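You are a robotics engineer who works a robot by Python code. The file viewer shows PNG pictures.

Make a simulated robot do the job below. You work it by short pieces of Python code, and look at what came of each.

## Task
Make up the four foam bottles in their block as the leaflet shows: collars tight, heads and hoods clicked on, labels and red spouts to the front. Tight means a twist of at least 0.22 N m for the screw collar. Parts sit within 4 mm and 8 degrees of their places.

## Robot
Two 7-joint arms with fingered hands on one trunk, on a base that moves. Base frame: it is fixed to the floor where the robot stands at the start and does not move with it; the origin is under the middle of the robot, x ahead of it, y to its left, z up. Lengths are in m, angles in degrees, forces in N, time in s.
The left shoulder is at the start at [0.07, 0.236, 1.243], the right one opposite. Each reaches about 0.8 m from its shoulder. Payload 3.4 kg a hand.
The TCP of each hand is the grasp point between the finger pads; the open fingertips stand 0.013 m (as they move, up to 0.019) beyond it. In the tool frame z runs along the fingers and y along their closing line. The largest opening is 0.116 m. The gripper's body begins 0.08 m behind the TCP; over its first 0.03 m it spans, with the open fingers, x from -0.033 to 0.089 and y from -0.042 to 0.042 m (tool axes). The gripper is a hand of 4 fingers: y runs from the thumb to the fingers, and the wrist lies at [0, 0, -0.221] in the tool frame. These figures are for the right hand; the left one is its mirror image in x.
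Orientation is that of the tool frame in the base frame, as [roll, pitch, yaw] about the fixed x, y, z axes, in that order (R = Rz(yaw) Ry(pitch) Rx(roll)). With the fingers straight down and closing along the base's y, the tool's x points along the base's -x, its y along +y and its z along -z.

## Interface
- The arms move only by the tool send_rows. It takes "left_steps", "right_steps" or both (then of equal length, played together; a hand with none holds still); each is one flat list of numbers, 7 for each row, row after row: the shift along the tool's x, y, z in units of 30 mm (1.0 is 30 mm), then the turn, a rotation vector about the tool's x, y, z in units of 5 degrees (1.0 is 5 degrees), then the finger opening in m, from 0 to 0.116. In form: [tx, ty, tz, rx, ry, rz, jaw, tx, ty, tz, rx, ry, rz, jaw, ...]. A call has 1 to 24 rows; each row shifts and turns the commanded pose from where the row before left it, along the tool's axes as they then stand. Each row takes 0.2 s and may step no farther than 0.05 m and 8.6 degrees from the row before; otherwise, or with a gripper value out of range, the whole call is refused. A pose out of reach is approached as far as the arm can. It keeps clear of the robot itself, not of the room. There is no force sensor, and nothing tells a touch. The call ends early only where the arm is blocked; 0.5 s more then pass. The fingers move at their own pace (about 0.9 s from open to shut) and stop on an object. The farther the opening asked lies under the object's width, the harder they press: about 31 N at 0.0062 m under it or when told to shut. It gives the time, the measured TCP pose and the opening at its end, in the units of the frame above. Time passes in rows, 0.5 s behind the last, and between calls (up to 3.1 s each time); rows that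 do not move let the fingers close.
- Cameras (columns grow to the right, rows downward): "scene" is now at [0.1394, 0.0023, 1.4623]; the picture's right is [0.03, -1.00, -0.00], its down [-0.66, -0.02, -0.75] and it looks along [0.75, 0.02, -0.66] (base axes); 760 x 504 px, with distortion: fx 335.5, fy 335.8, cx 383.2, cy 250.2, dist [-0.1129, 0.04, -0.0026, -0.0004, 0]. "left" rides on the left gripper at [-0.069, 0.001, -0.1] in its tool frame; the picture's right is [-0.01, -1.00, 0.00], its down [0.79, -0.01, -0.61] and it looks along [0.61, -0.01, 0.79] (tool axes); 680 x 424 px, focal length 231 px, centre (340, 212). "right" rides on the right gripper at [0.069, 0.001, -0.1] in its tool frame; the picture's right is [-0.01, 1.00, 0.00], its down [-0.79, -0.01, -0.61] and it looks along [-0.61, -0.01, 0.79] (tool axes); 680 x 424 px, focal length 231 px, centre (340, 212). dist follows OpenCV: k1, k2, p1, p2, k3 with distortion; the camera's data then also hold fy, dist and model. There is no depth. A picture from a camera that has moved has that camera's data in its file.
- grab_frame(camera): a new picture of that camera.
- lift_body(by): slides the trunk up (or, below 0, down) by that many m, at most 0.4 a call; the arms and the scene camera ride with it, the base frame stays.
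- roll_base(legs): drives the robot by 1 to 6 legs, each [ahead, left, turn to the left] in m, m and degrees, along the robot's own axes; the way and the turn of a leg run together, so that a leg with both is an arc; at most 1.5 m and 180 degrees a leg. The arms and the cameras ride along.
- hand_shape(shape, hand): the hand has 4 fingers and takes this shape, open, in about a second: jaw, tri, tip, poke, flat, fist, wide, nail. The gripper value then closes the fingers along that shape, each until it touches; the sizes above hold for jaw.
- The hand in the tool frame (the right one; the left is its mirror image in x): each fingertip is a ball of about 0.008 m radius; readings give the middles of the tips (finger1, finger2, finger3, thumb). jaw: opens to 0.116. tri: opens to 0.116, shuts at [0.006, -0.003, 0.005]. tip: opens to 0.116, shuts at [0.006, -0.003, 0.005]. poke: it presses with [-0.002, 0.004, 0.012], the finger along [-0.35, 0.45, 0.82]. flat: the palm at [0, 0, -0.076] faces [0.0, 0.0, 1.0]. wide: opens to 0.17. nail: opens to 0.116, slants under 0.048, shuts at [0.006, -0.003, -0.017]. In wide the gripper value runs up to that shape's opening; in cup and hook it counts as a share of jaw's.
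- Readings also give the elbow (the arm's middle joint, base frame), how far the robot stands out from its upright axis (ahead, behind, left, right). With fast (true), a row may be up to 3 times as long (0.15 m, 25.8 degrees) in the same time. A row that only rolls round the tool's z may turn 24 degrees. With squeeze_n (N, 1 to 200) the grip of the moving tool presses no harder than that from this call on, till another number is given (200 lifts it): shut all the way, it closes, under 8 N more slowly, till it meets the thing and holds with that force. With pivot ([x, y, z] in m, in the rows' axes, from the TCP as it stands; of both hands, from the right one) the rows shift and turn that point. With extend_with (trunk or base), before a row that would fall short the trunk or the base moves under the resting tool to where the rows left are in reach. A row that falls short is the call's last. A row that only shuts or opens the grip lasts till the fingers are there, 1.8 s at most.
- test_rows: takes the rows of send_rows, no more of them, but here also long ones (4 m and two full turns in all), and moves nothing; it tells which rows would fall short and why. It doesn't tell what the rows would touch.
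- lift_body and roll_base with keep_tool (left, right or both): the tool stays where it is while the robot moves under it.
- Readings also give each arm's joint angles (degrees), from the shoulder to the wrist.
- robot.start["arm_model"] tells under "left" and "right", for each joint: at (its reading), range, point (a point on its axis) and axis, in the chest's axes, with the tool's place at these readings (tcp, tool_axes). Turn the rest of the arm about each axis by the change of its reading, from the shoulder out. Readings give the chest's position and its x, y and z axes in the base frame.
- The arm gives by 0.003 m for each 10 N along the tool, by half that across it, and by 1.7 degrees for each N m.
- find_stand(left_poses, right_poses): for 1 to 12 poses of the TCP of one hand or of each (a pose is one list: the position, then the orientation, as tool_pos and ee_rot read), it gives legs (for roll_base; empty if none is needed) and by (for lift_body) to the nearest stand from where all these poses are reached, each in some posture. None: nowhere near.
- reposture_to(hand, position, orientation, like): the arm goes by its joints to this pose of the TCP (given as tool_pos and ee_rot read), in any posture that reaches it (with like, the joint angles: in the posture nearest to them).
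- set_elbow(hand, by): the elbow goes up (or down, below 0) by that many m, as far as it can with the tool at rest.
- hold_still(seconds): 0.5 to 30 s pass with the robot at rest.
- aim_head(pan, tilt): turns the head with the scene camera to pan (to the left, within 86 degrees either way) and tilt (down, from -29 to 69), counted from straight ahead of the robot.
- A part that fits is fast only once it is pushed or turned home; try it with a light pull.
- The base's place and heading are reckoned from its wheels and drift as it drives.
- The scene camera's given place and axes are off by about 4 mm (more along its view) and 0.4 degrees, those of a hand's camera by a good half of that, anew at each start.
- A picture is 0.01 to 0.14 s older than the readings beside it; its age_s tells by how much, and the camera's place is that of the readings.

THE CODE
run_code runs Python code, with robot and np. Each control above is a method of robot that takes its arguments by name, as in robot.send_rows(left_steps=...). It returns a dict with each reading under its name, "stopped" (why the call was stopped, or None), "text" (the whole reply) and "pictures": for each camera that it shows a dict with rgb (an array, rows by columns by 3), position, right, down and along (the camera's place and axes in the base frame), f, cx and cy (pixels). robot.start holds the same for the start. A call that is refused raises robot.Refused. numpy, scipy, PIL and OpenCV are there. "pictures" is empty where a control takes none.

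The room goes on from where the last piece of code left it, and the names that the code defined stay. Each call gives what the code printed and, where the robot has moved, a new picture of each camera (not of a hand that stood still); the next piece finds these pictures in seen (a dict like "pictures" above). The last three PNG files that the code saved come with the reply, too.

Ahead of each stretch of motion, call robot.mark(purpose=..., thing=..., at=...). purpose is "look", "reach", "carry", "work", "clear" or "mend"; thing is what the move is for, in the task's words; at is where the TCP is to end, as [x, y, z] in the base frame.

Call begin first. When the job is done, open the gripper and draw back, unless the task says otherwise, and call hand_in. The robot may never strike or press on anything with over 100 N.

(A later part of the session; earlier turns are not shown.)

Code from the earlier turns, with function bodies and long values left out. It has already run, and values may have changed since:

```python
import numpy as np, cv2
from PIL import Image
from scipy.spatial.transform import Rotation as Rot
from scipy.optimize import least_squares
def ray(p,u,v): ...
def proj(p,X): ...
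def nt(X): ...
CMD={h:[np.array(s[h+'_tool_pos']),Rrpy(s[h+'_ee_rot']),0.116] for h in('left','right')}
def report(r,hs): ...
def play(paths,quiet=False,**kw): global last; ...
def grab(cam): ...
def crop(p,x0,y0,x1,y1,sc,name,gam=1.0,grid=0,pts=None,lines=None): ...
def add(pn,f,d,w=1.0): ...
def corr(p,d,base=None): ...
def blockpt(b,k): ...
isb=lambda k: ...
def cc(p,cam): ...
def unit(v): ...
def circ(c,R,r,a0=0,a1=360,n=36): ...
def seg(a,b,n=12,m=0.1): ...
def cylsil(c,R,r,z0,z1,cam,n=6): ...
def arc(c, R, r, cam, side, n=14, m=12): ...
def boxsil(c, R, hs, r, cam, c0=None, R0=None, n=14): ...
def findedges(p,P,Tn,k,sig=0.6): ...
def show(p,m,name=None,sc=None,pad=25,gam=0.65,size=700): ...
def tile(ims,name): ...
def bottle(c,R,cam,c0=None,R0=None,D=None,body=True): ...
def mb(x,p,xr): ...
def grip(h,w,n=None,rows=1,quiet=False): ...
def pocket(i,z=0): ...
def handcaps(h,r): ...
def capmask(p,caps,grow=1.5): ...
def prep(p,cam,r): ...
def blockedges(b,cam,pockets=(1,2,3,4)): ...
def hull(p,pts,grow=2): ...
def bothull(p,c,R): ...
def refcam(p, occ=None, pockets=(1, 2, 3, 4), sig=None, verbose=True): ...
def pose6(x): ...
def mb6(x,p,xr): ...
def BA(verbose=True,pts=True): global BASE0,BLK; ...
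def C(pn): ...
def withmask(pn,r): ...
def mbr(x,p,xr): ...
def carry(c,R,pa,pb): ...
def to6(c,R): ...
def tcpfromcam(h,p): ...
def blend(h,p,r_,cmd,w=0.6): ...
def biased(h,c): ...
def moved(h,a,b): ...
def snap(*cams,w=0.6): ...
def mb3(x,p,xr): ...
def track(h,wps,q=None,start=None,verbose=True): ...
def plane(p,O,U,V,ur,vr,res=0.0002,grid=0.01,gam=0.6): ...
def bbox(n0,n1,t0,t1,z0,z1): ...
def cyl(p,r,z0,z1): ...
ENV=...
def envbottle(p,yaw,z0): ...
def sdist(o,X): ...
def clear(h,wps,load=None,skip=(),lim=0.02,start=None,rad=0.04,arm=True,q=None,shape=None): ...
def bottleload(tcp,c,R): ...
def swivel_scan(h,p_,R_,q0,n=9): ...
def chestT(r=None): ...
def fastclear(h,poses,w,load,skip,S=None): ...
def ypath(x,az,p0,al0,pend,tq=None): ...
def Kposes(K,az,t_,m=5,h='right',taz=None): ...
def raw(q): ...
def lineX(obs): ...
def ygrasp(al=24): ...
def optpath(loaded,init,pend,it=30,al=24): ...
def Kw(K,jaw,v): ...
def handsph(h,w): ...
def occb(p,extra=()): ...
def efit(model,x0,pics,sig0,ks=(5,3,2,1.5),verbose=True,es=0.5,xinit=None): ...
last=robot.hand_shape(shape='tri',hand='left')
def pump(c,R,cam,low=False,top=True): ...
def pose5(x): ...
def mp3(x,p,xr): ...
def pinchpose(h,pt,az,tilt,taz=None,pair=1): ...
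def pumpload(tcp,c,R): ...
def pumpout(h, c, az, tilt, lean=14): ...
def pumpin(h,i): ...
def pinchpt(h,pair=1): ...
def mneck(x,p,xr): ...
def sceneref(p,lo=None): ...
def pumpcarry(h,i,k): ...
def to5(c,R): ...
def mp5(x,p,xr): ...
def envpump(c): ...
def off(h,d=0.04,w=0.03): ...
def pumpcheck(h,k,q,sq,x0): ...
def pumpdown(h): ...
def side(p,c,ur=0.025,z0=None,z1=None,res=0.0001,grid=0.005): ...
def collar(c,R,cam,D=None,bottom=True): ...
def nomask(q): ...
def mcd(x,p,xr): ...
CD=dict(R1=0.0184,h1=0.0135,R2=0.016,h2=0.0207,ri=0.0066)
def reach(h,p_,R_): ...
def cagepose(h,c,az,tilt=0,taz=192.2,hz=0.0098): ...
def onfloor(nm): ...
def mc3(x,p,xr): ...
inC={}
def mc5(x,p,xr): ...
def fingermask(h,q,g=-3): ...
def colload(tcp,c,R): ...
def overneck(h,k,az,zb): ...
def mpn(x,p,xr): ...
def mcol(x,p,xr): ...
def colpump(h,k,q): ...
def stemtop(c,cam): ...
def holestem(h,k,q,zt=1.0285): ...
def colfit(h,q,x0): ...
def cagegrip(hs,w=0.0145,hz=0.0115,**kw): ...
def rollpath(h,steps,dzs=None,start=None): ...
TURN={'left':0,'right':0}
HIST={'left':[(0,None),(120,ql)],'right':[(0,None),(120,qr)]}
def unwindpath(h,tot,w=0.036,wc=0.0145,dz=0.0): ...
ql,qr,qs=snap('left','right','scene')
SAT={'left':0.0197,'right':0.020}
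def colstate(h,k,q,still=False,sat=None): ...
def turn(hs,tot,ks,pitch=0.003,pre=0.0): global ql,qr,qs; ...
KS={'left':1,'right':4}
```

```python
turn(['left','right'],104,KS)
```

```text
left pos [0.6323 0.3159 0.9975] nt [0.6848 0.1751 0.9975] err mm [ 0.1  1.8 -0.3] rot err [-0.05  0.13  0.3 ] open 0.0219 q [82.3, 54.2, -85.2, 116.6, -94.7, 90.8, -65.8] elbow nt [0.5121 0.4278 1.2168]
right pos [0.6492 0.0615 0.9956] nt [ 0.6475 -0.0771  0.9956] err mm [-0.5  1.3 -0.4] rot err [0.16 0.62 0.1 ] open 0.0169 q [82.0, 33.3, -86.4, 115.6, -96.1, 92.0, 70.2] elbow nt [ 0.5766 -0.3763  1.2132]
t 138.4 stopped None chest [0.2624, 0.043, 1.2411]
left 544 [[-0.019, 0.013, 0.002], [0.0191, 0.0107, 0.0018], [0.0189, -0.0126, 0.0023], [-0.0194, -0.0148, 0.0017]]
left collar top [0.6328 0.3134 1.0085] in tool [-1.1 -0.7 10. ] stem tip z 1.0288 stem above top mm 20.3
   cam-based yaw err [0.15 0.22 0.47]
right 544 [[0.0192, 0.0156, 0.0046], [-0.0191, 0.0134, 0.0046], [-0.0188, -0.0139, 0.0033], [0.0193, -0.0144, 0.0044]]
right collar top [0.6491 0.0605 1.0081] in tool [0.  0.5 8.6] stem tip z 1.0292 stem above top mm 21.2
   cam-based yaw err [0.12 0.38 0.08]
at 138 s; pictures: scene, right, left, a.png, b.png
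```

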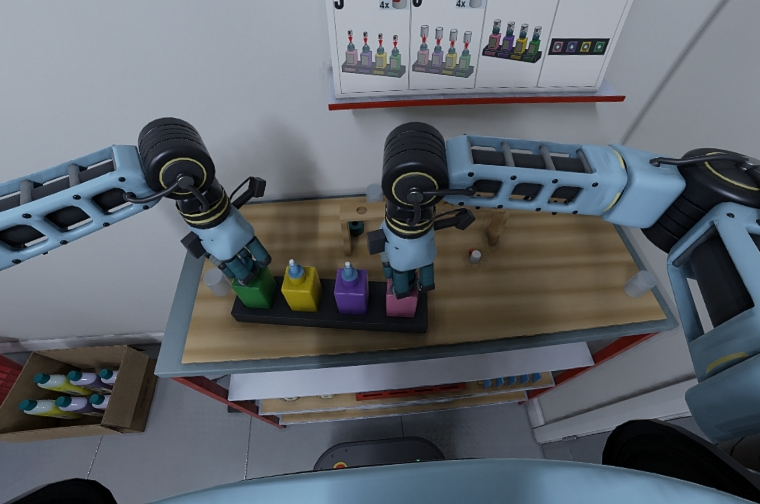

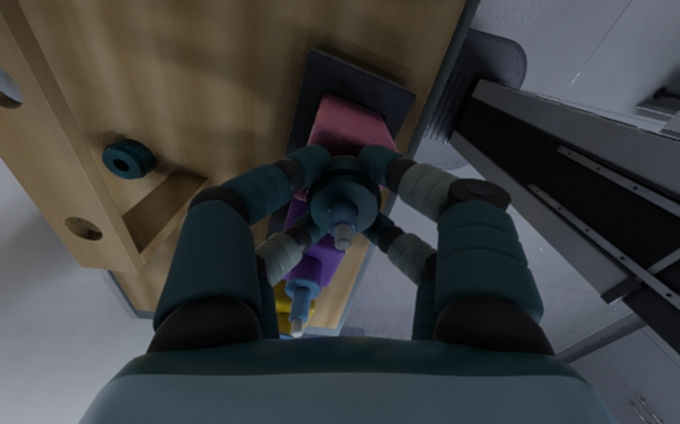

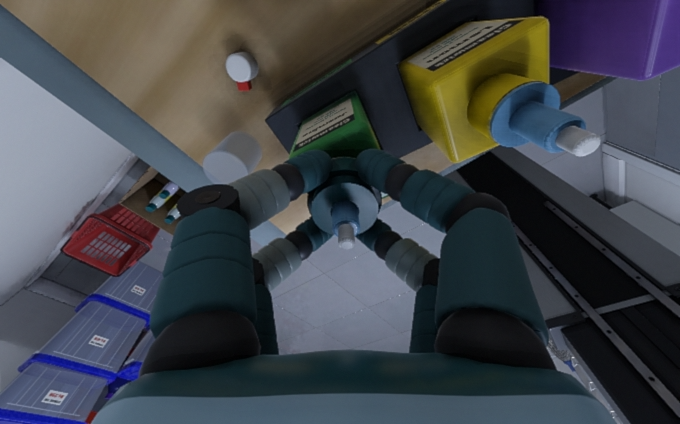

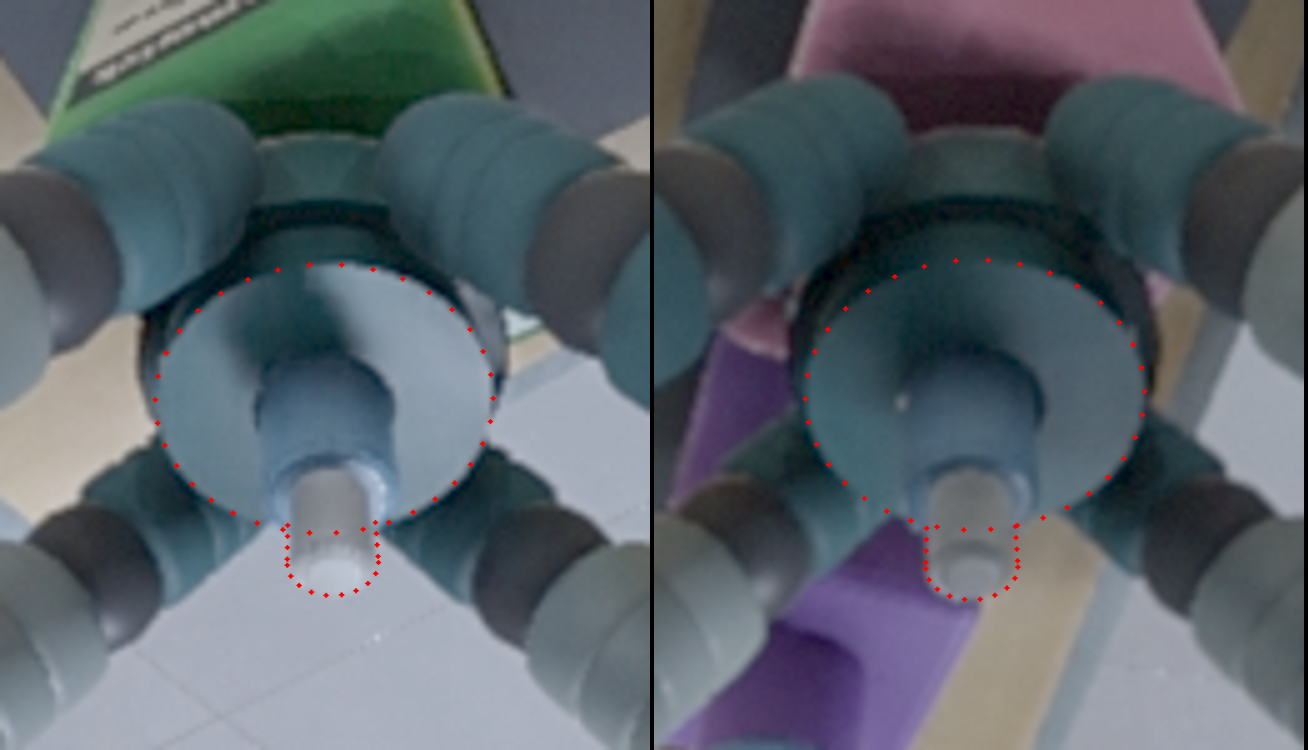

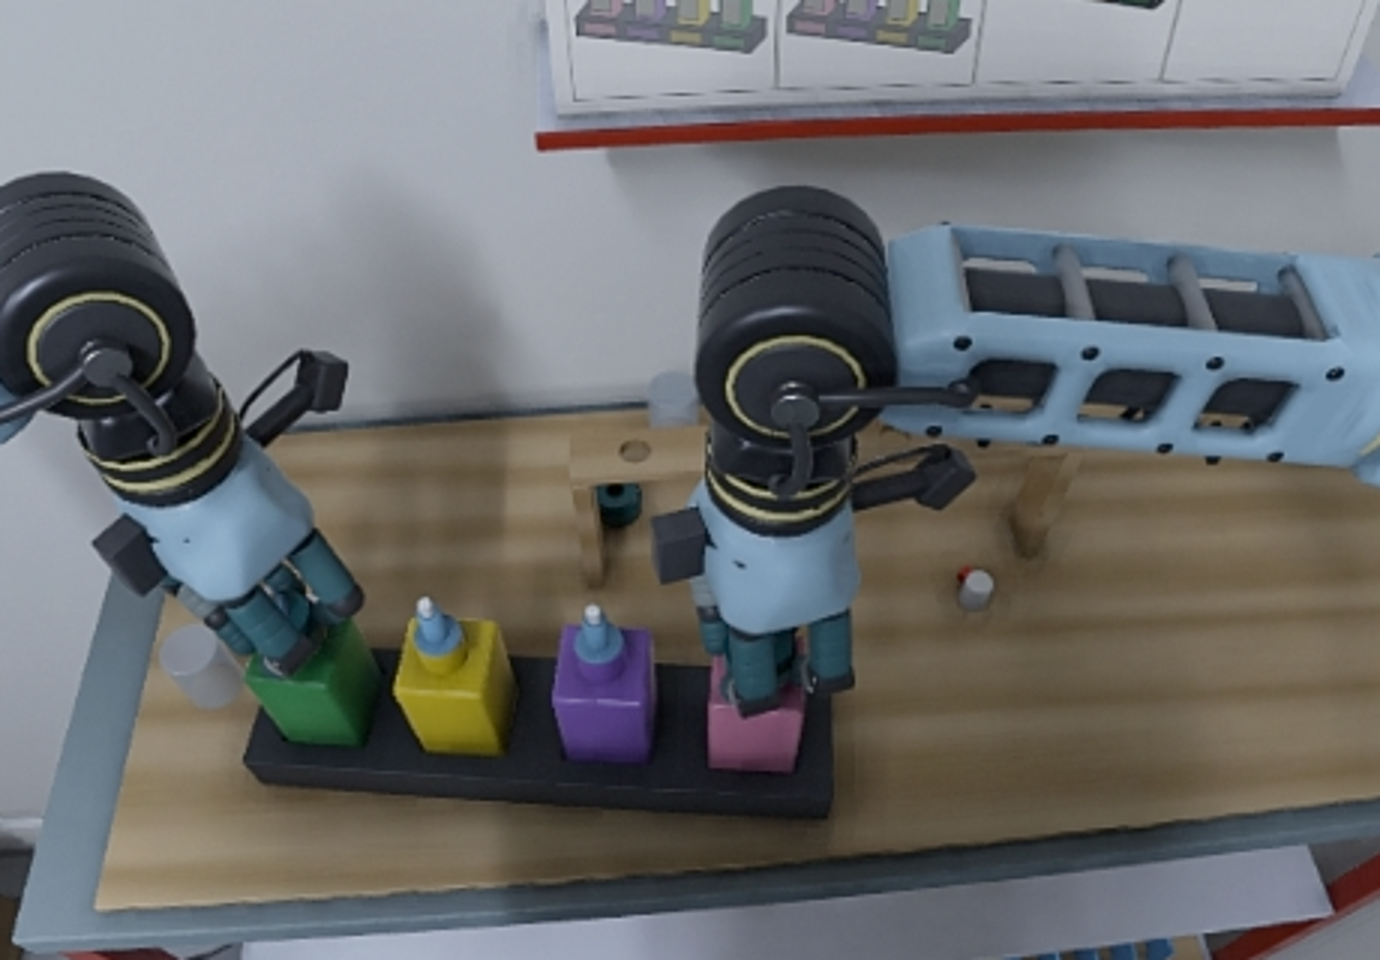

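```python
def worldhit(p,u,v):
    o,d=ray(p,u,v)
    if d[2]<-0.05:
        X=o+d*(0.871-o[2])/d[2];a=nt(X)
        if 0.555<a[0]<0.956 and -0.635<a[1]<0.36: return X,'t'
        X=o+d*(0-o[2])/d[2];a=nt(X)
        if a[0]<0.956 and a[1]>-0.635: return X,'f'
    return None,None
def envmask(p,names):
    m=np.zeros(p['rgb'].shape[:2],np.uint8)
    for nm in names:
        for o in ENV[nm]:
            if o[0]=='box': X=np.array([o[1]+o[2]@((o[3]+0.006)*s) for s in [(a,b,c) for a in(-1,1) for b in(-1,1) for c in(-1,1)]])
            elif o[0]=='cyl': X=np.array([o[1]+np.array([a*(o[2]+0.006),b*(o[2]+0.006),c*(o[3]+0.006)]) for a in(-1,1) for b in(-1,1) for c in(-1,1)])
            else: continue
            z=(X-p['position'])@p['along']
            if z.max()<0.01: continue
            X=X+np.outer(np.maximum(0.01-z,0),p['along'])
            cv2.fillConvexPoly(m,cv2.convexHull(np.clip(proj(p,X),-3000,3000).astype(np.int32)),1)
    return m>0
def relrot(pa,pb,name=None):
    g=lambda p:cv2.GaussianBlur(cv2.cvtColor(p['rgb'],cv2.COLOR_RGB2GRAY).astype(np.float32),(0,0),1.0)
    def nrm(a):
        a=np.log(a+8);a=a-cv2.GaussianBlur(a,(0,0),8);return np.clip(128+a*300,0,255).astype(np.uint8)
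    A,B=nrm(g(pa)),nrm(g(pb))
    m=pa['mask']|pb['mask']|envmask(pa,[k for k in ENV if k not in('table','wall','sidewall','ledge') and not k.startswith(('col','head'))])
    m=cv2.dilate(m.astype(np.uint8),np.ones((15,15)))==0
    f=cv2.goodFeaturesToTrack(A,300,0.02,8,mask=m.astype(np.uint8),blockSize=7)
    f2,s,e=cv2.calcOpticalFlowPyrLK(A,B,f,None,winSize=(15,15),maxLevel=2)
    f3,s2,e=cv2.calcOpticalFlowPyrLK(B,A,f2,None,winSize=(15,15),maxLevel=2)
    ok=(s[:,0]>0)&(s2[:,0]>0)&(np.linalg.norm(f3-f,axis=2)[:,0]<0.3)
    X=[];U=[]
    for a,b in zip(f[ok,0],f2[ok,0]):
        x,t=worldhit(pa,*a)
        if x is not None: X.append(x);U.append(b)
    X=np.array(X);U=np.array(U);dp=pb['position']-pa['position']
    def res(z):
        q=dict(pa);q['position']=pa['position']+z[:3];Q=Rot.from_rotvec(z[3:]).as_matrix()
        for k in('right','down','along'): q[k]=Q@pa[k]
        r_=(proj(q,X)-U).ravel();return np.r_[np.sign(r_)*0.3*np.sqrt(np.log1p((r_/0.3)**2))/0.2,(z[:3]-dp)/0.001]
    o=least_squares(res,np.r_[dp,0,0,0],x_scale=[.001]*6);sd=np.sqrt(np.diag(np.linalg.pinv(o.jac.T@o.jac)))
    print('  relrot n',len(X),'dpos mm',np.round(o.x[:3]*1000,1),'drot deg',np.round(np.degrees(o.x[3:]),2),'sd yaw %.2f'%np.degrees(sd[5]))
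    if name: crop(pa,0,0,680,424,1,name,0.7,pts=X)
    return np.degrees(o.x[3:])
for h in('left','right'):
    H=HIST[h];print(h,[a for a,b in H])
    relrot(H[1][1],H[5][1]);relrot(H[2][1],H[6][1],h+'.png')
```

```text
left [0, 120, 224, 320, 320, 440, 544]
  relrot n 56 dpos mm [ 0.3 -0.3 -1.9] drot deg [0.29 0.23 0.02] sd yaw 0.01
  relrot n 61 dpos mm [ 0.3  0.5 -2.1] drot deg [-0.09 -0.02  0.33] sd yaw 0.01
right [0, 120, 224, 320, 320, 440, 544]
  relrot n 14 dpos mm [ 0.2  0.3 -2.4] drot deg [0.25 0.24 0.16] sd yaw 0.03
  relrot n 62 dpos mm [ 0.4  1.5 -2.7] drot deg [-0.13  0.07  0.13] sd yaw 0.01
at 138 s; pictures: left.png, right.png
```

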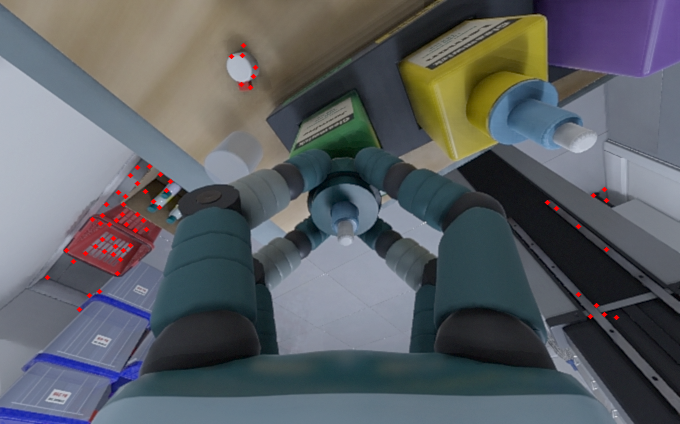

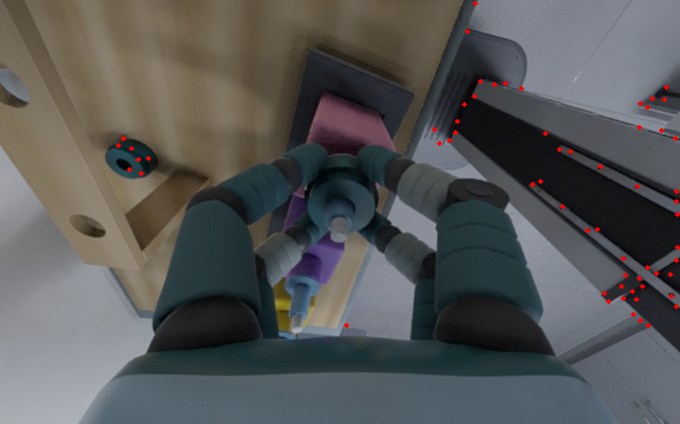

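```python
turn(['left','right'],30,KS)
```

```text
left pos [0.6325 0.3158 0.9976] nt [0.685  0.175  0.9976] err mm [0.3 1.7 0.1] rot err [0.22 0.03 0.1 ] open 0.0219 q [84.2, 54.4, -87.1, 116.8, -94.1, 89.9, -95.7] elbow nt [0.5129 0.4286 1.2269]
right pos [0.6488 0.0613 0.9959] nt [ 0.6471 -0.0772  0.9959] err mm [-0.9  1.1  0.1] rot err [ 0.03  0.3  -0.  ] open 0.0165 q [81.1, 33.1, -85.2, 115.7, -96.6, 93.1, 100.4] elbow nt [ 0.5774 -0.3787  1.2027]
t 139.6 stopped None chest [0.2625, 0.0435, 1.2399]
left 574 [[-0.019, 0.013, 0.002], [0.0191, 0.0107, 0.0018], [0.0189, -0.0126, 0.0023], [-0.0194, -0.0148, 0.0017]]
left collar top [0.6323 0.3132 1.0084] in tool [-1.1 -0.7 10. ] stem tip z 1.0288 stem above top mm 20.4
   cam-based yaw err [0.13 0.   0.17]
right 574 [[0.0192, 0.0156, 0.0046], [-0.0194, 0.0153, 0.0044], [-0.0188, -0.0139, 0.0033], [0.0193, -0.0144, 0.0044]]
right collar top [0.6491 0.0607 1.0075] in tool [-0.4  0.6  9.3] stem tip z 1.0296 stem above top mm 22.1
   cam-based yaw err [ 0.1   0.26 -0.03]
at 140 s; pictures: scene, right, left, a.png, b.png
```

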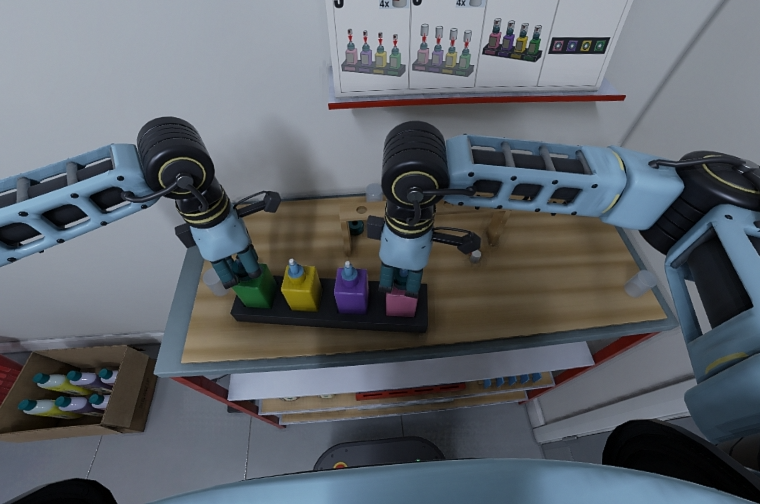

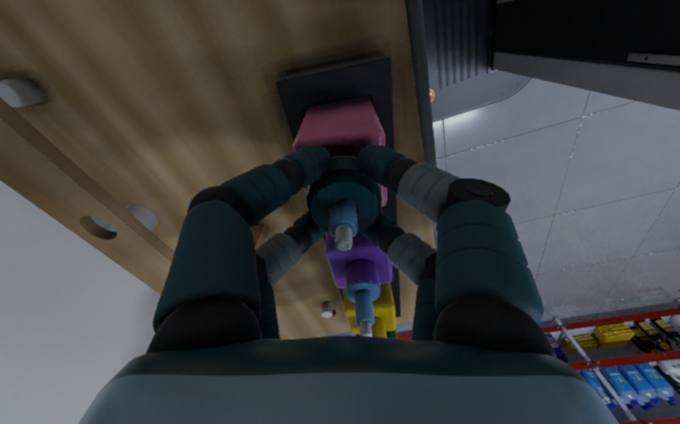

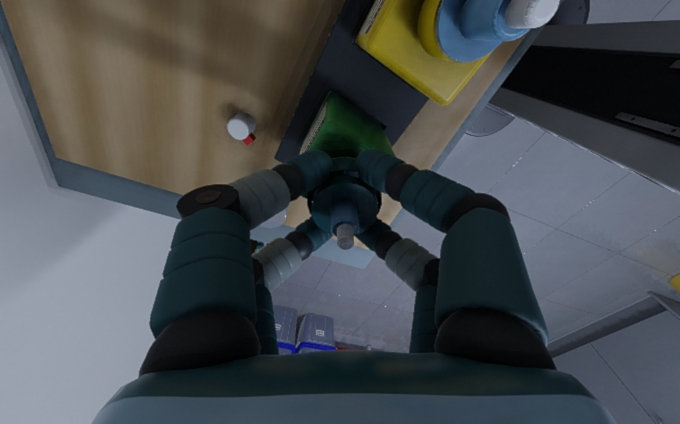

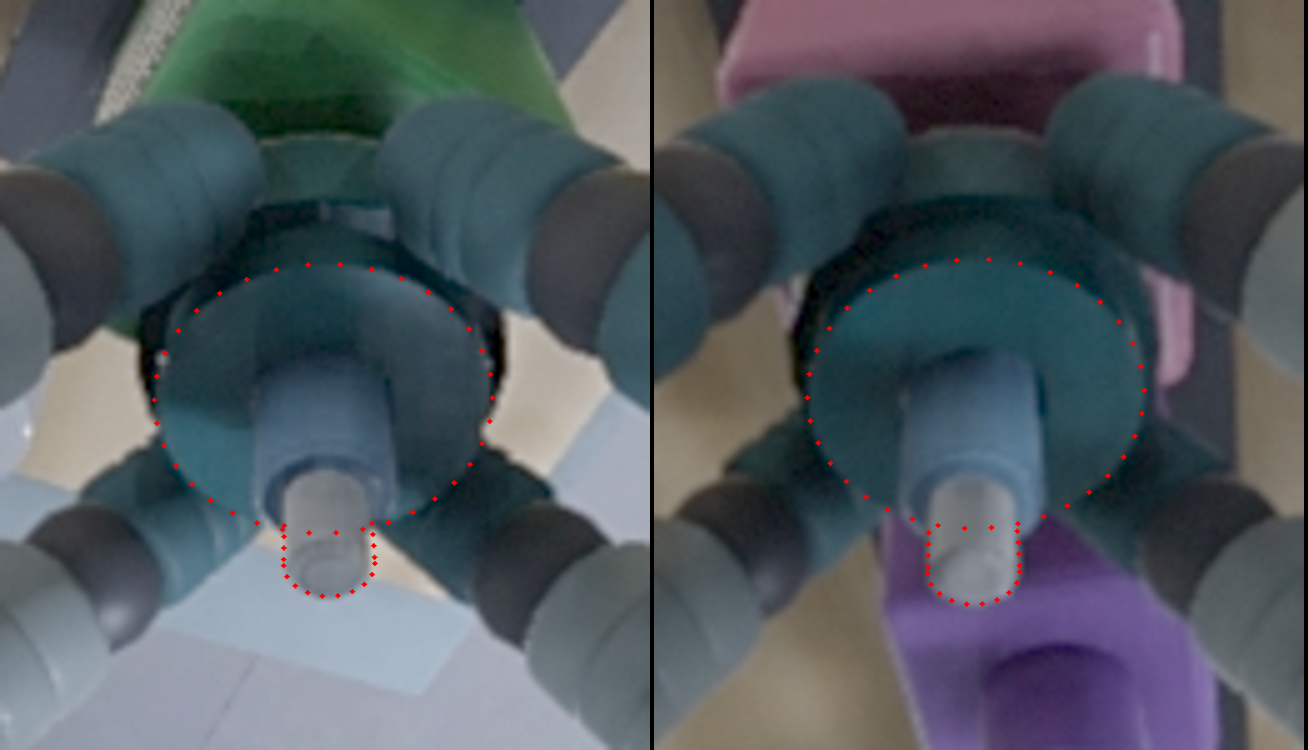

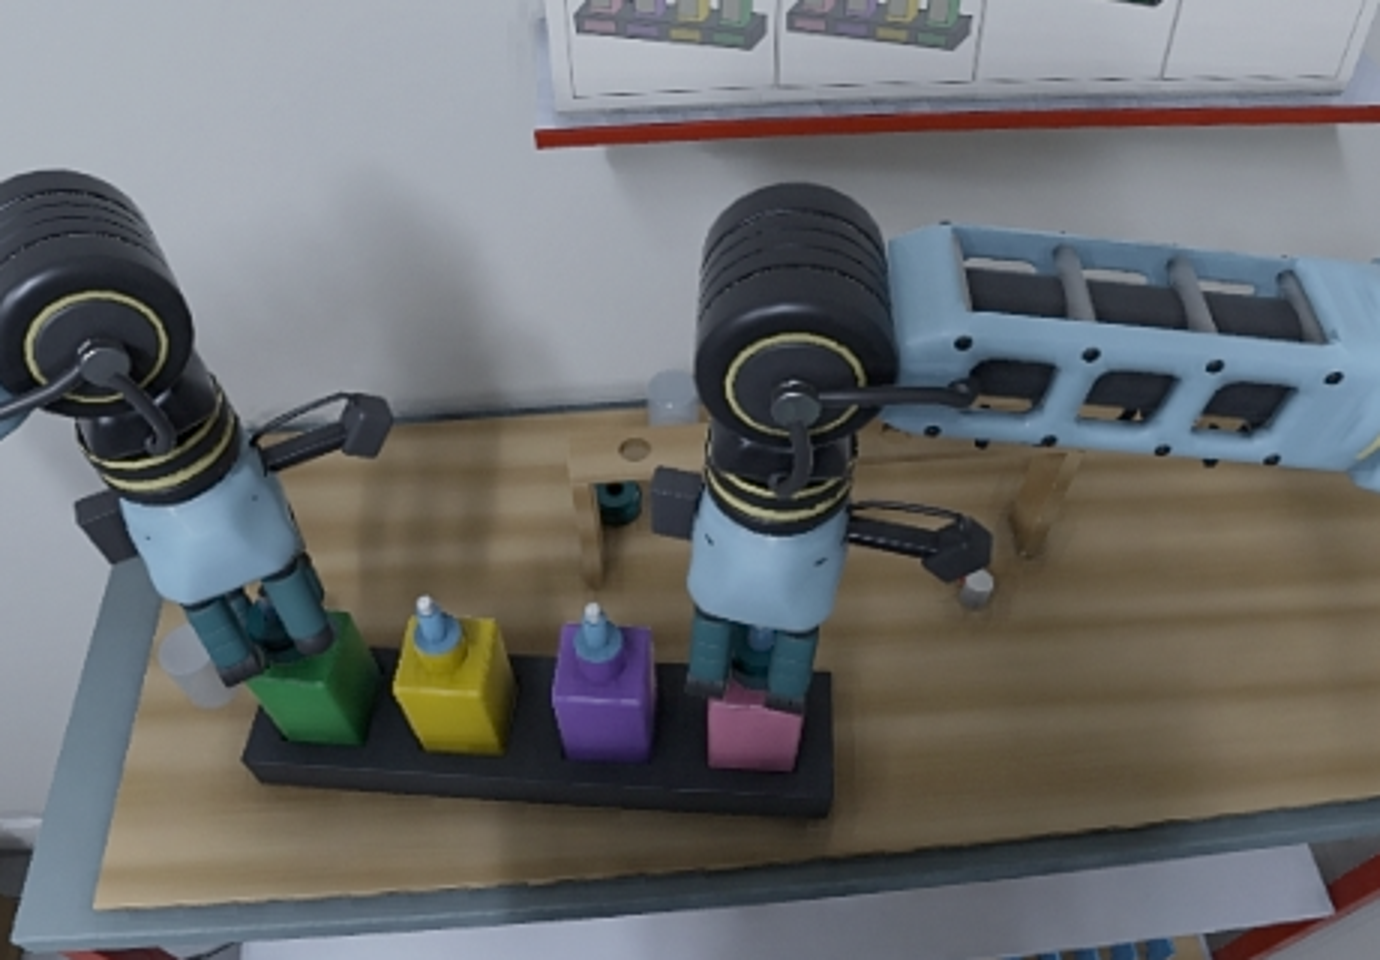

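```python
turn(['left','right'],66,KS)
for h in('left','right'):
    H=HIST[h];relrot(H[3][1],H[-1][1],h+'.png')
```

```text
left pos [0.6329 0.3146 0.997 ] nt [0.6851 0.1737 0.997 ] err mm [0.7 0.5 0. ] rot err [ 0.17 -0.11 -0.  ] open 0.0219 q [83.6, 54.4, -87.1, 116.8, -94.6, 89.6, -162.0] elbow nt [0.5129 0.4286 1.2269]
right pos [0.6494 0.0599 0.9945] nt [ 0.6474 -0.0787  0.9945] err mm [-0.3 -0.3 -0.7] rot err [-0.09  0.29 -0.1 ] open 0.0166 q [78.5, 32.9, -83.3, 115.6, -98.5, 94.5, 166.2] elbow nt [ 0.5752 -0.3745  1.1975]
t 141.4 stopped None chest [0.2641, 0.0437, 1.2435]
left 640 [[-0.019, 0.013, 0.002], [0.0191, 0.0107, 0.0018], [0.0189, -0.0126, 0.0023], [-0.0194, -0.0148, 0.0017]]
left collar top [0.6309 0.3136 1.0078] in tool [-1.2 -0.9  9.8] stem tip z 1.0289 stem above top mm 21.1
   cam-based yaw err [ 0.02 -0.01 -0.01]
right 640 [[0.0192, 0.0156, 0.0046], [-0.0194, 0.0153, 0.0044], [-0.0188, -0.0139, 0.0033], [0.0193, -0.0144, 0.0044]]
right collar top [0.6497 0.061  1.0064] in tool [-0.4  0.8  9.3] stem tip z 1.0289 stem above top mm 22.5
   cam-based yaw err [-0.07  0.19 -0.16]
  relrot n 39 dpos mm [-0.8  0.3 -1.9] drot deg [ 0.11 -0.12 -0.16] sd yaw 0.01
  relrot n 31 dpos mm [ 0.9 -0.4 -1.8] drot deg [ 0.19  0.29 -0.08] sd yaw 0.02
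at 141 s; pictures: scene, right, left, b.png, left.png, right.png
```

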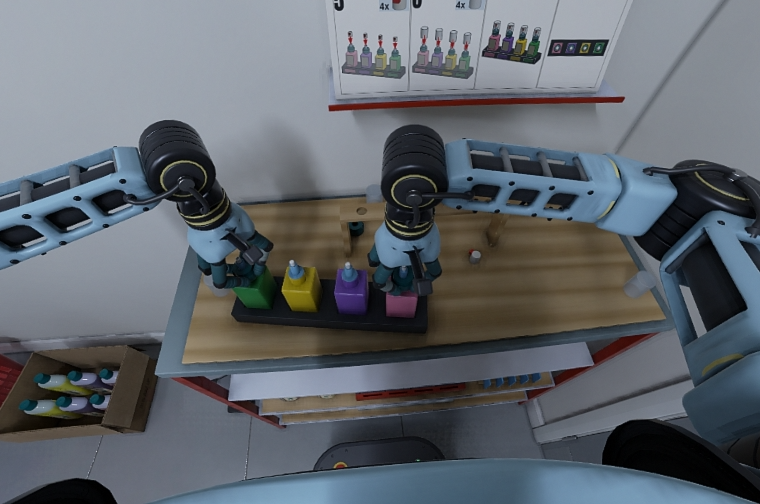

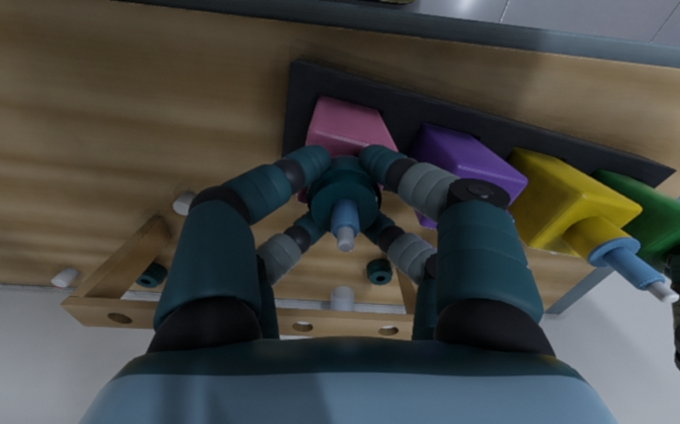

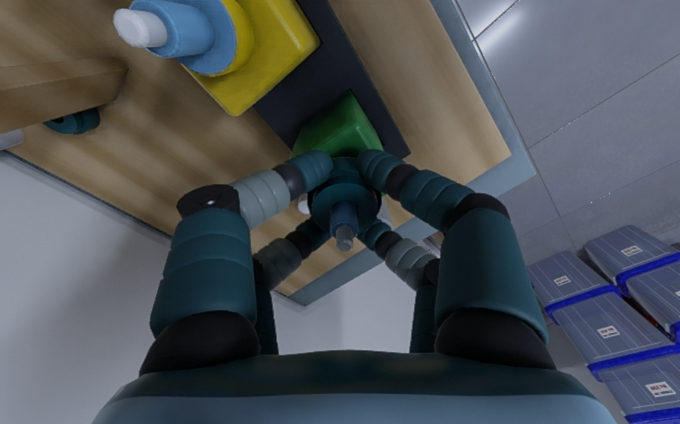

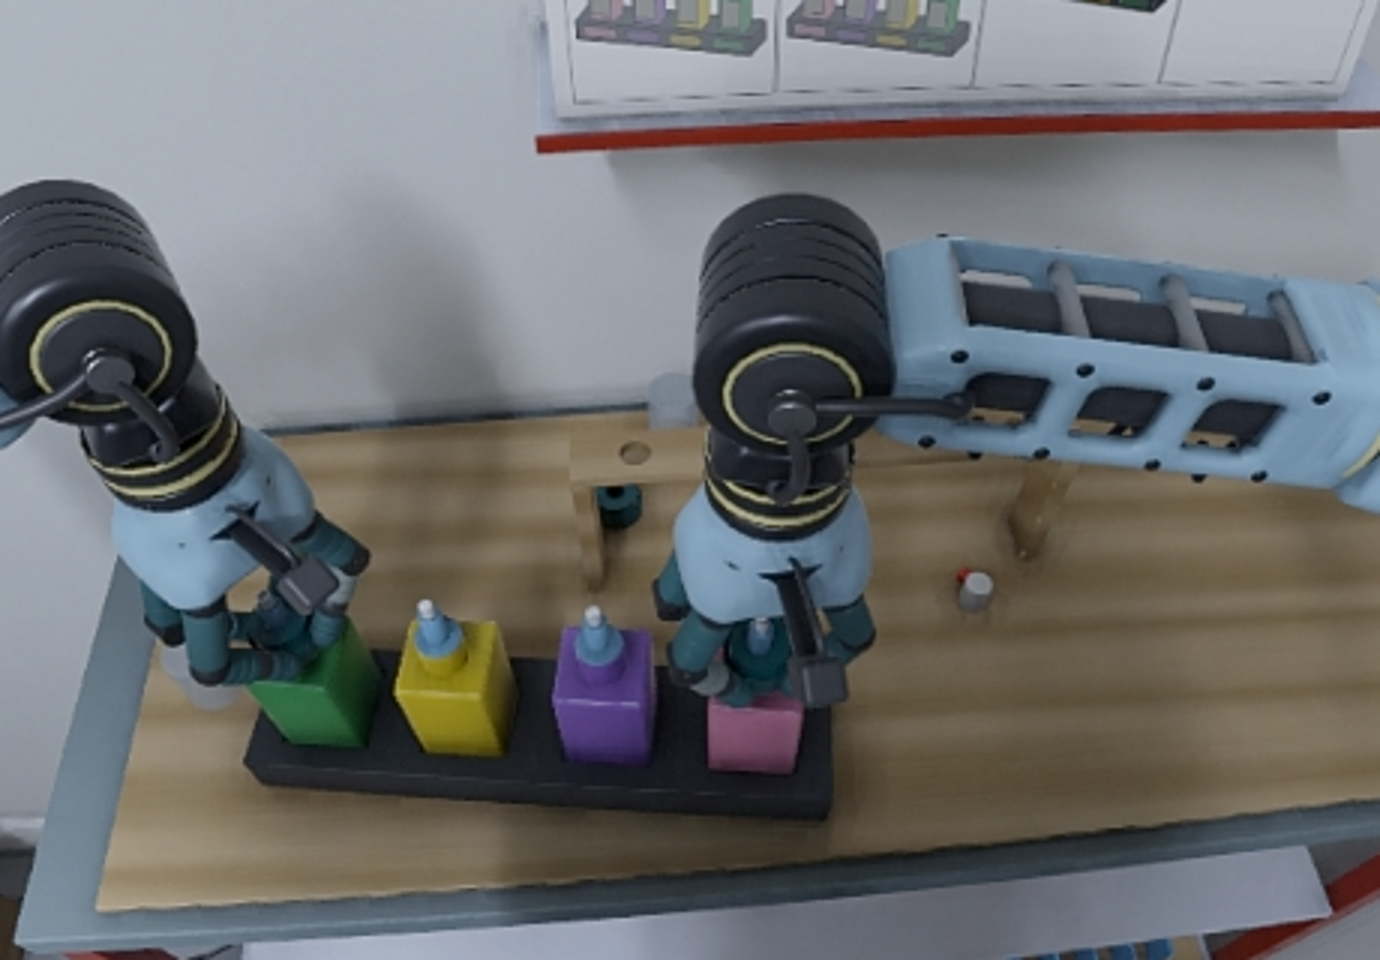

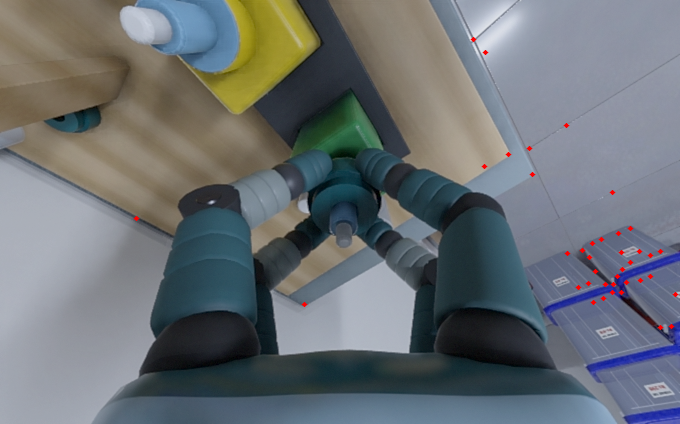

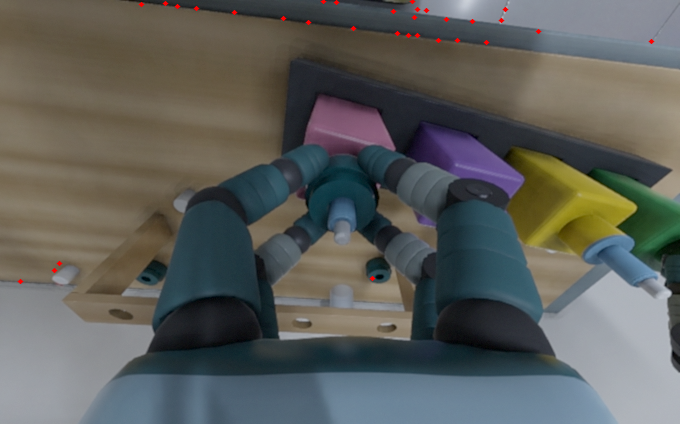

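```python
def facets(q,sc=7):
    a=q['rgb'][150:205,305:385].astype(float).mean(2);a=cv2.GaussianBlur(a,(0,0),0.6);lo,hi=np.percentile(a[8:45,25:55],[2,98])
    a=np.clip((a-lo)/(hi-lo+1e-6)*200+20,0,255).astype(np.uint8);return np.repeat(cv2.resize(a,None,fx=sc*0.5,fy=sc*0.5,interpolation=cv2.INTER_CUBIC)[...,None],3,2)
Image.fromarray(np.vstack([np.hstack([facets(q) for a,q in HIST[h][4:]]) for h in('left','right')])).save('c.png')
tile([colstate('left',1,HIST['left'][-1][1]),colstate('right',4,HIST['right'][-1][1])],'a.png')
```

```text
left collar top [0.6309 0.3136 1.0078] in tool [-1.2 -0.9  9.8] stem tip z 1.0289 stem above top mm 21.1
right collar top [0.6498 0.061  1.0064] in tool [-0.4  0.8  9.3] stem tip z 1.0289 stem above top mm 22.5
at 141 s; pictures: c.png, a.png
```

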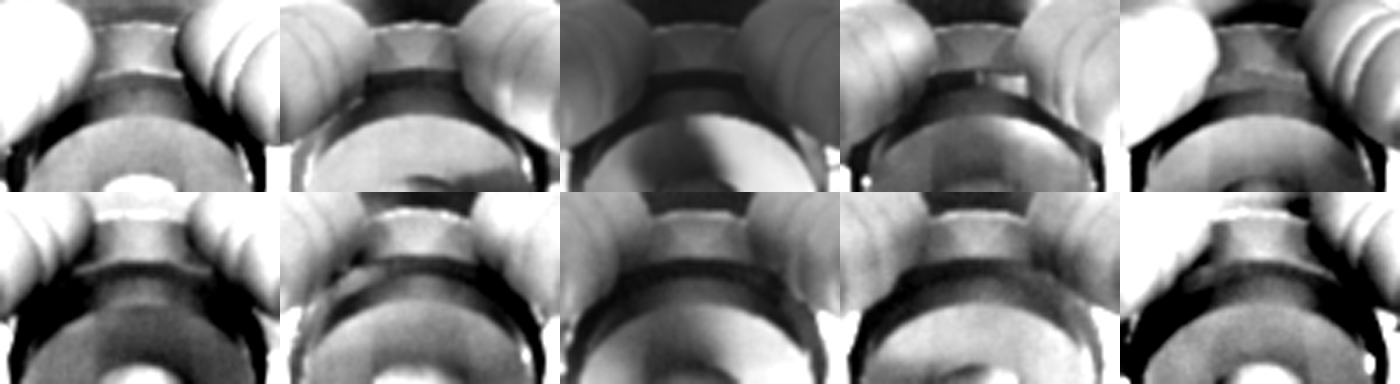

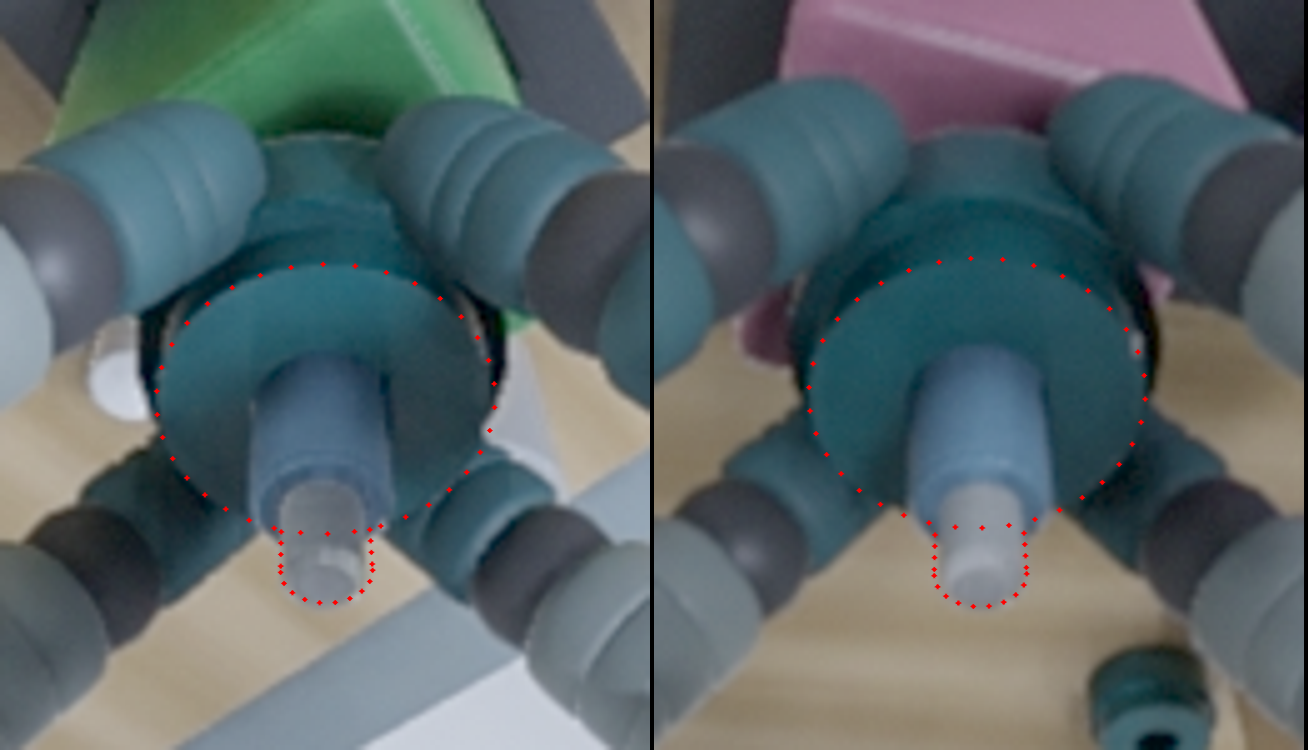

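```python
robot.mark(purpose='work',thing='screw collars on the green and pink bottles (fresh grip)',at=[float(x) for x in CMD['right'][0]])
def regrip(hs,tot,ks,**kw):
    global qs
    play({h:unwindpath(h,tot,**kw) for h in hs});ims=[]
    for h in hs:
        print(h,TURN[h],last[h+'_fingertips']);q=snap(h)[0];HIST[h].append((TURN[h],q));ims.append(colstate(h,ks[h],q,True))
    tile(ims,'a.png');qs=snap('scene')[0];crop(qs,150,60,610,380,3,'b.png',0.8)
regrip(['left','right'],320,KS)
```

```text
left pos [0.6333 0.3144 0.9971] nt [0.6854 0.1735 0.9971] err mm [1.1 0.3 0.1] rot err [ 0.1   0.03 -0.  ] open 0.0196 q [78.7, 54.1, -81.6, 116.8, -96.4, 92.3, 157.9] elbow nt [0.5129 0.4262 1.2114]
right pos [0.6502 0.0607 0.9945] nt [ 0.6483 -0.0781  0.9945] err mm [ 0.5  0.5 -0.7] rot err [-0.3   0.34  0.1 ] open 0.0207 q [86.1, 33.0, -90.7, 115.5, -94.0, 88.9, -153.3] elbow nt [ 0.5762 -0.3758  1.2243]
t 147.2 stopped None chest [0.2646, 0.0417, 1.2437]
left 640 [[-0.019, 0.013, 0.002], [0.0189, 0.0119, 0.0019], [0.0198, -0.0125, 0.0028], [-0.0189, -0.012, 0.002]]
left collar top [0.6317 0.3146 1.0074] in tool [-0.4 -0.3 10.5] stem tip z 1.0293 stem above top mm 21.9
right 640 [[0.0196, 0.0139, 0.0024], [-0.0187, 0.0114, 0.0018], [-0.0198, -0.0117, 0.0016], [0.0197, -0.0132, 0.002]]
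right collar top [0.648  0.0606 1.0082] in tool [ 1.6 -0.5  7.6] stem tip z 1.0298 stem above top mm 21.5
at 147 s; pictures: scene, right, left, a.png, b.png
```

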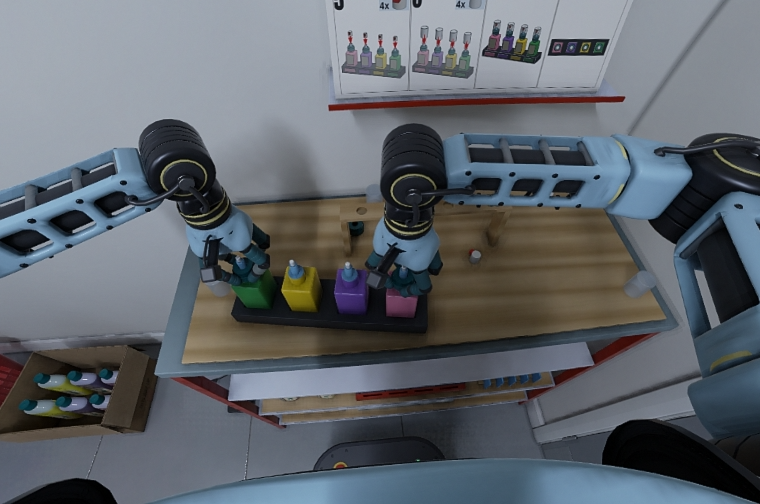

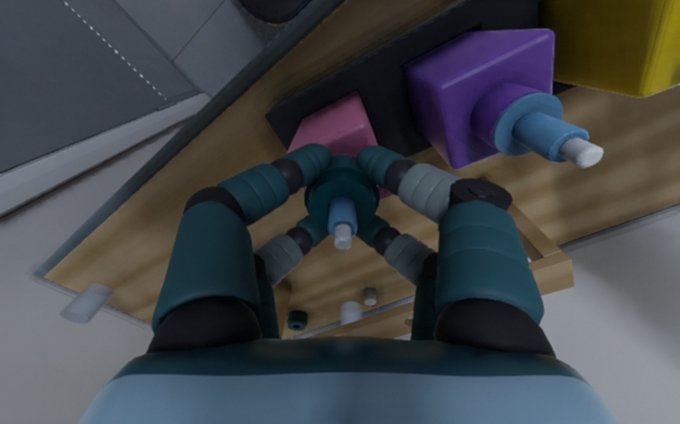

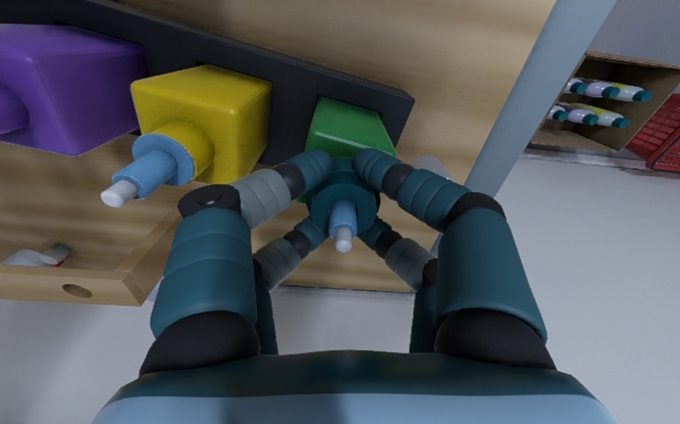

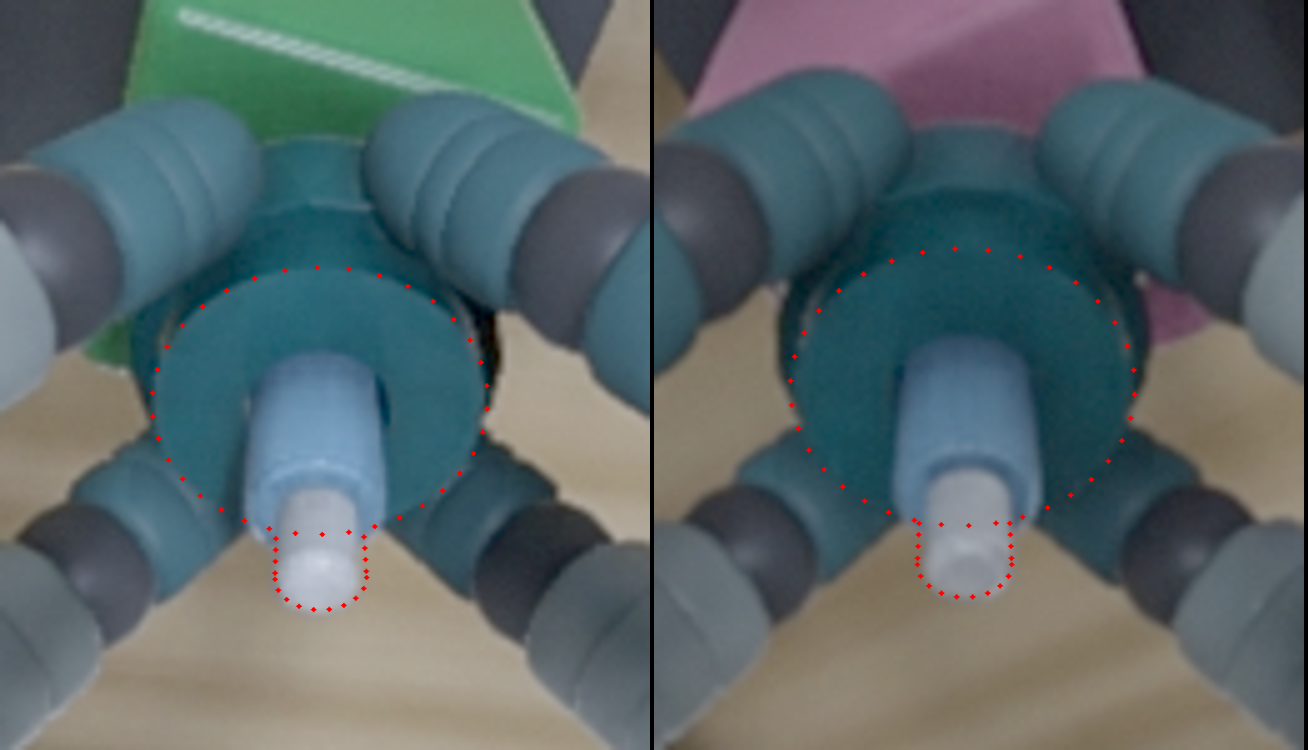

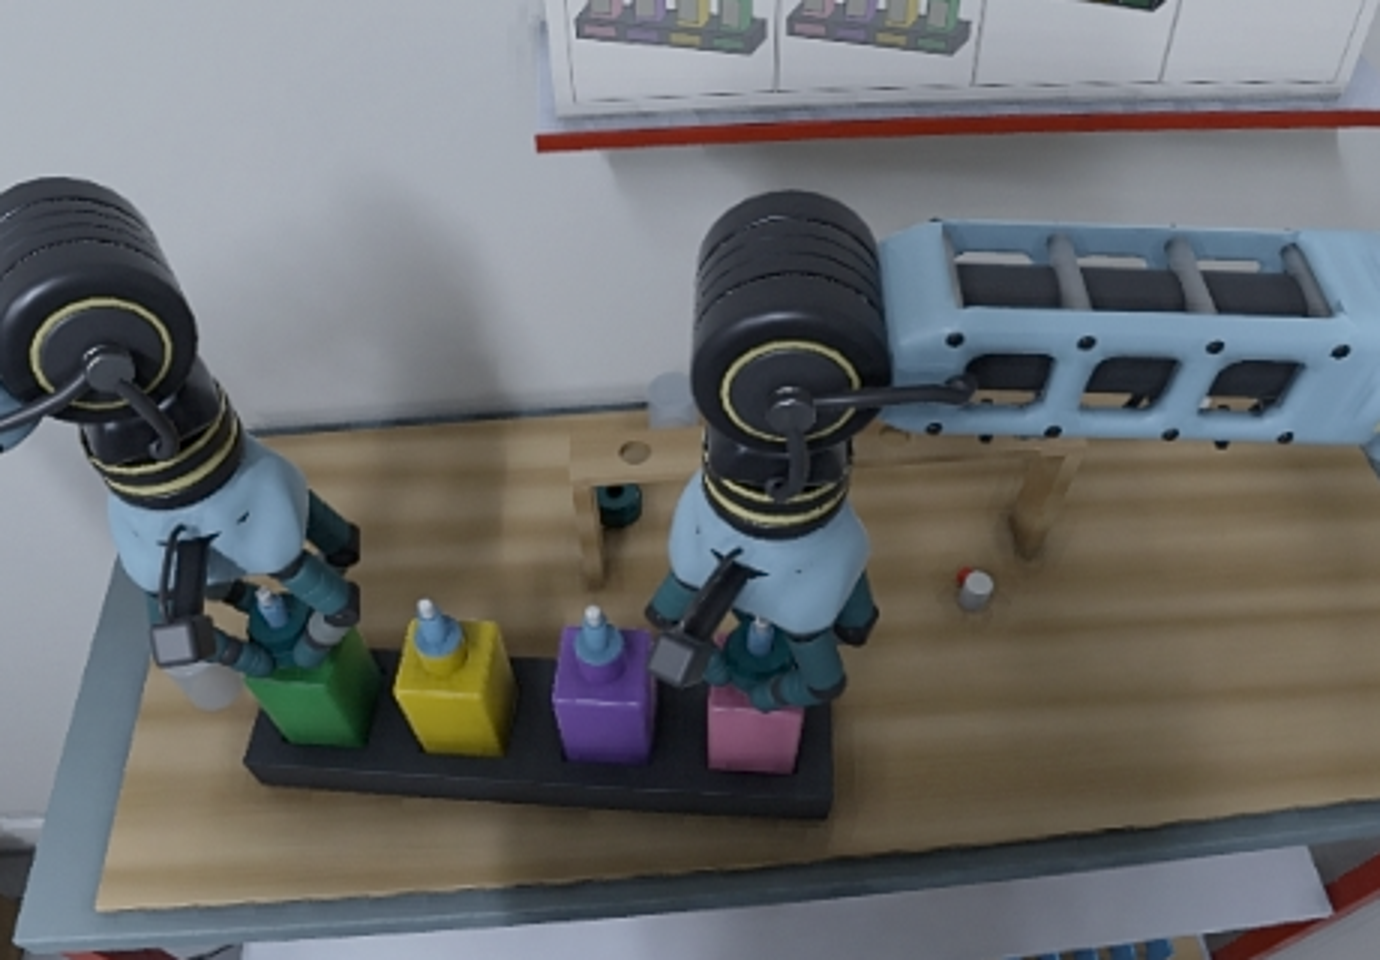

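```python
robot.mark(purpose='work',thing='tighten screw collars on the green and pink bottles',at=[float(x) for x in CMD['right'][0]])
turn(['left','right'],60,KS,pitch=0.0025)
```

```text
left pos [0.6326 0.3146 0.997 ] nt [0.6848 0.1738 0.997 ] err mm [0.4 0.5 0.4] rot err [-0.07  0.07  0.3 ] open 0.0196 q [78.6, 54.3, -81.8, 116.8, -96.4, 91.9, 98.0] elbow nt [0.5135 0.4271 1.2109]
right pos [0.6503 0.0603 0.9942] nt [ 0.6484 -0.0785  0.9942] err mm [ 0.6  0.1 -0.6] rot err [-0.01  0.1   0.1 ] open 0.0206 q [85.1, 33.1, -90.1, 115.5, -94.8, 89.3, -93.3] elbow nt [ 0.5788 -0.3736  1.2228]
t 149.7 stopped None chest [0.2645, 0.0429, 1.2444]
left 700 [[-0.0188, 0.013, 0.0027], [0.0189, 0.0119, 0.0019], [0.0198, -0.0125, 0.0028], [-0.0193, -0.0121, 0.0018]]
left collar top [0.6303 0.3164 1.0109] in tool [-2.5 -0.3  6.8] stem tip z 1.0317 stem above top mm 20.8
   cam-based yaw err [-0.01  0.16  0.26]
right 700 [[0.0196, 0.0139, 0.0024], [-0.0187, 0.0114, 0.0018], [-0.0198, -0.0117, 0.0016], [0.0197, -0.0132, 0.002]]
right collar top [0.6491 0.0621 1.0076] in tool [ 1.6 -0.5  8. ] stem tip z 1.0297 stem above top mm 22.1
   cam-based yaw err [-0.17  0.35  0.07]
at 150 s; pictures: scene, right, left, a.png, b.png
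```

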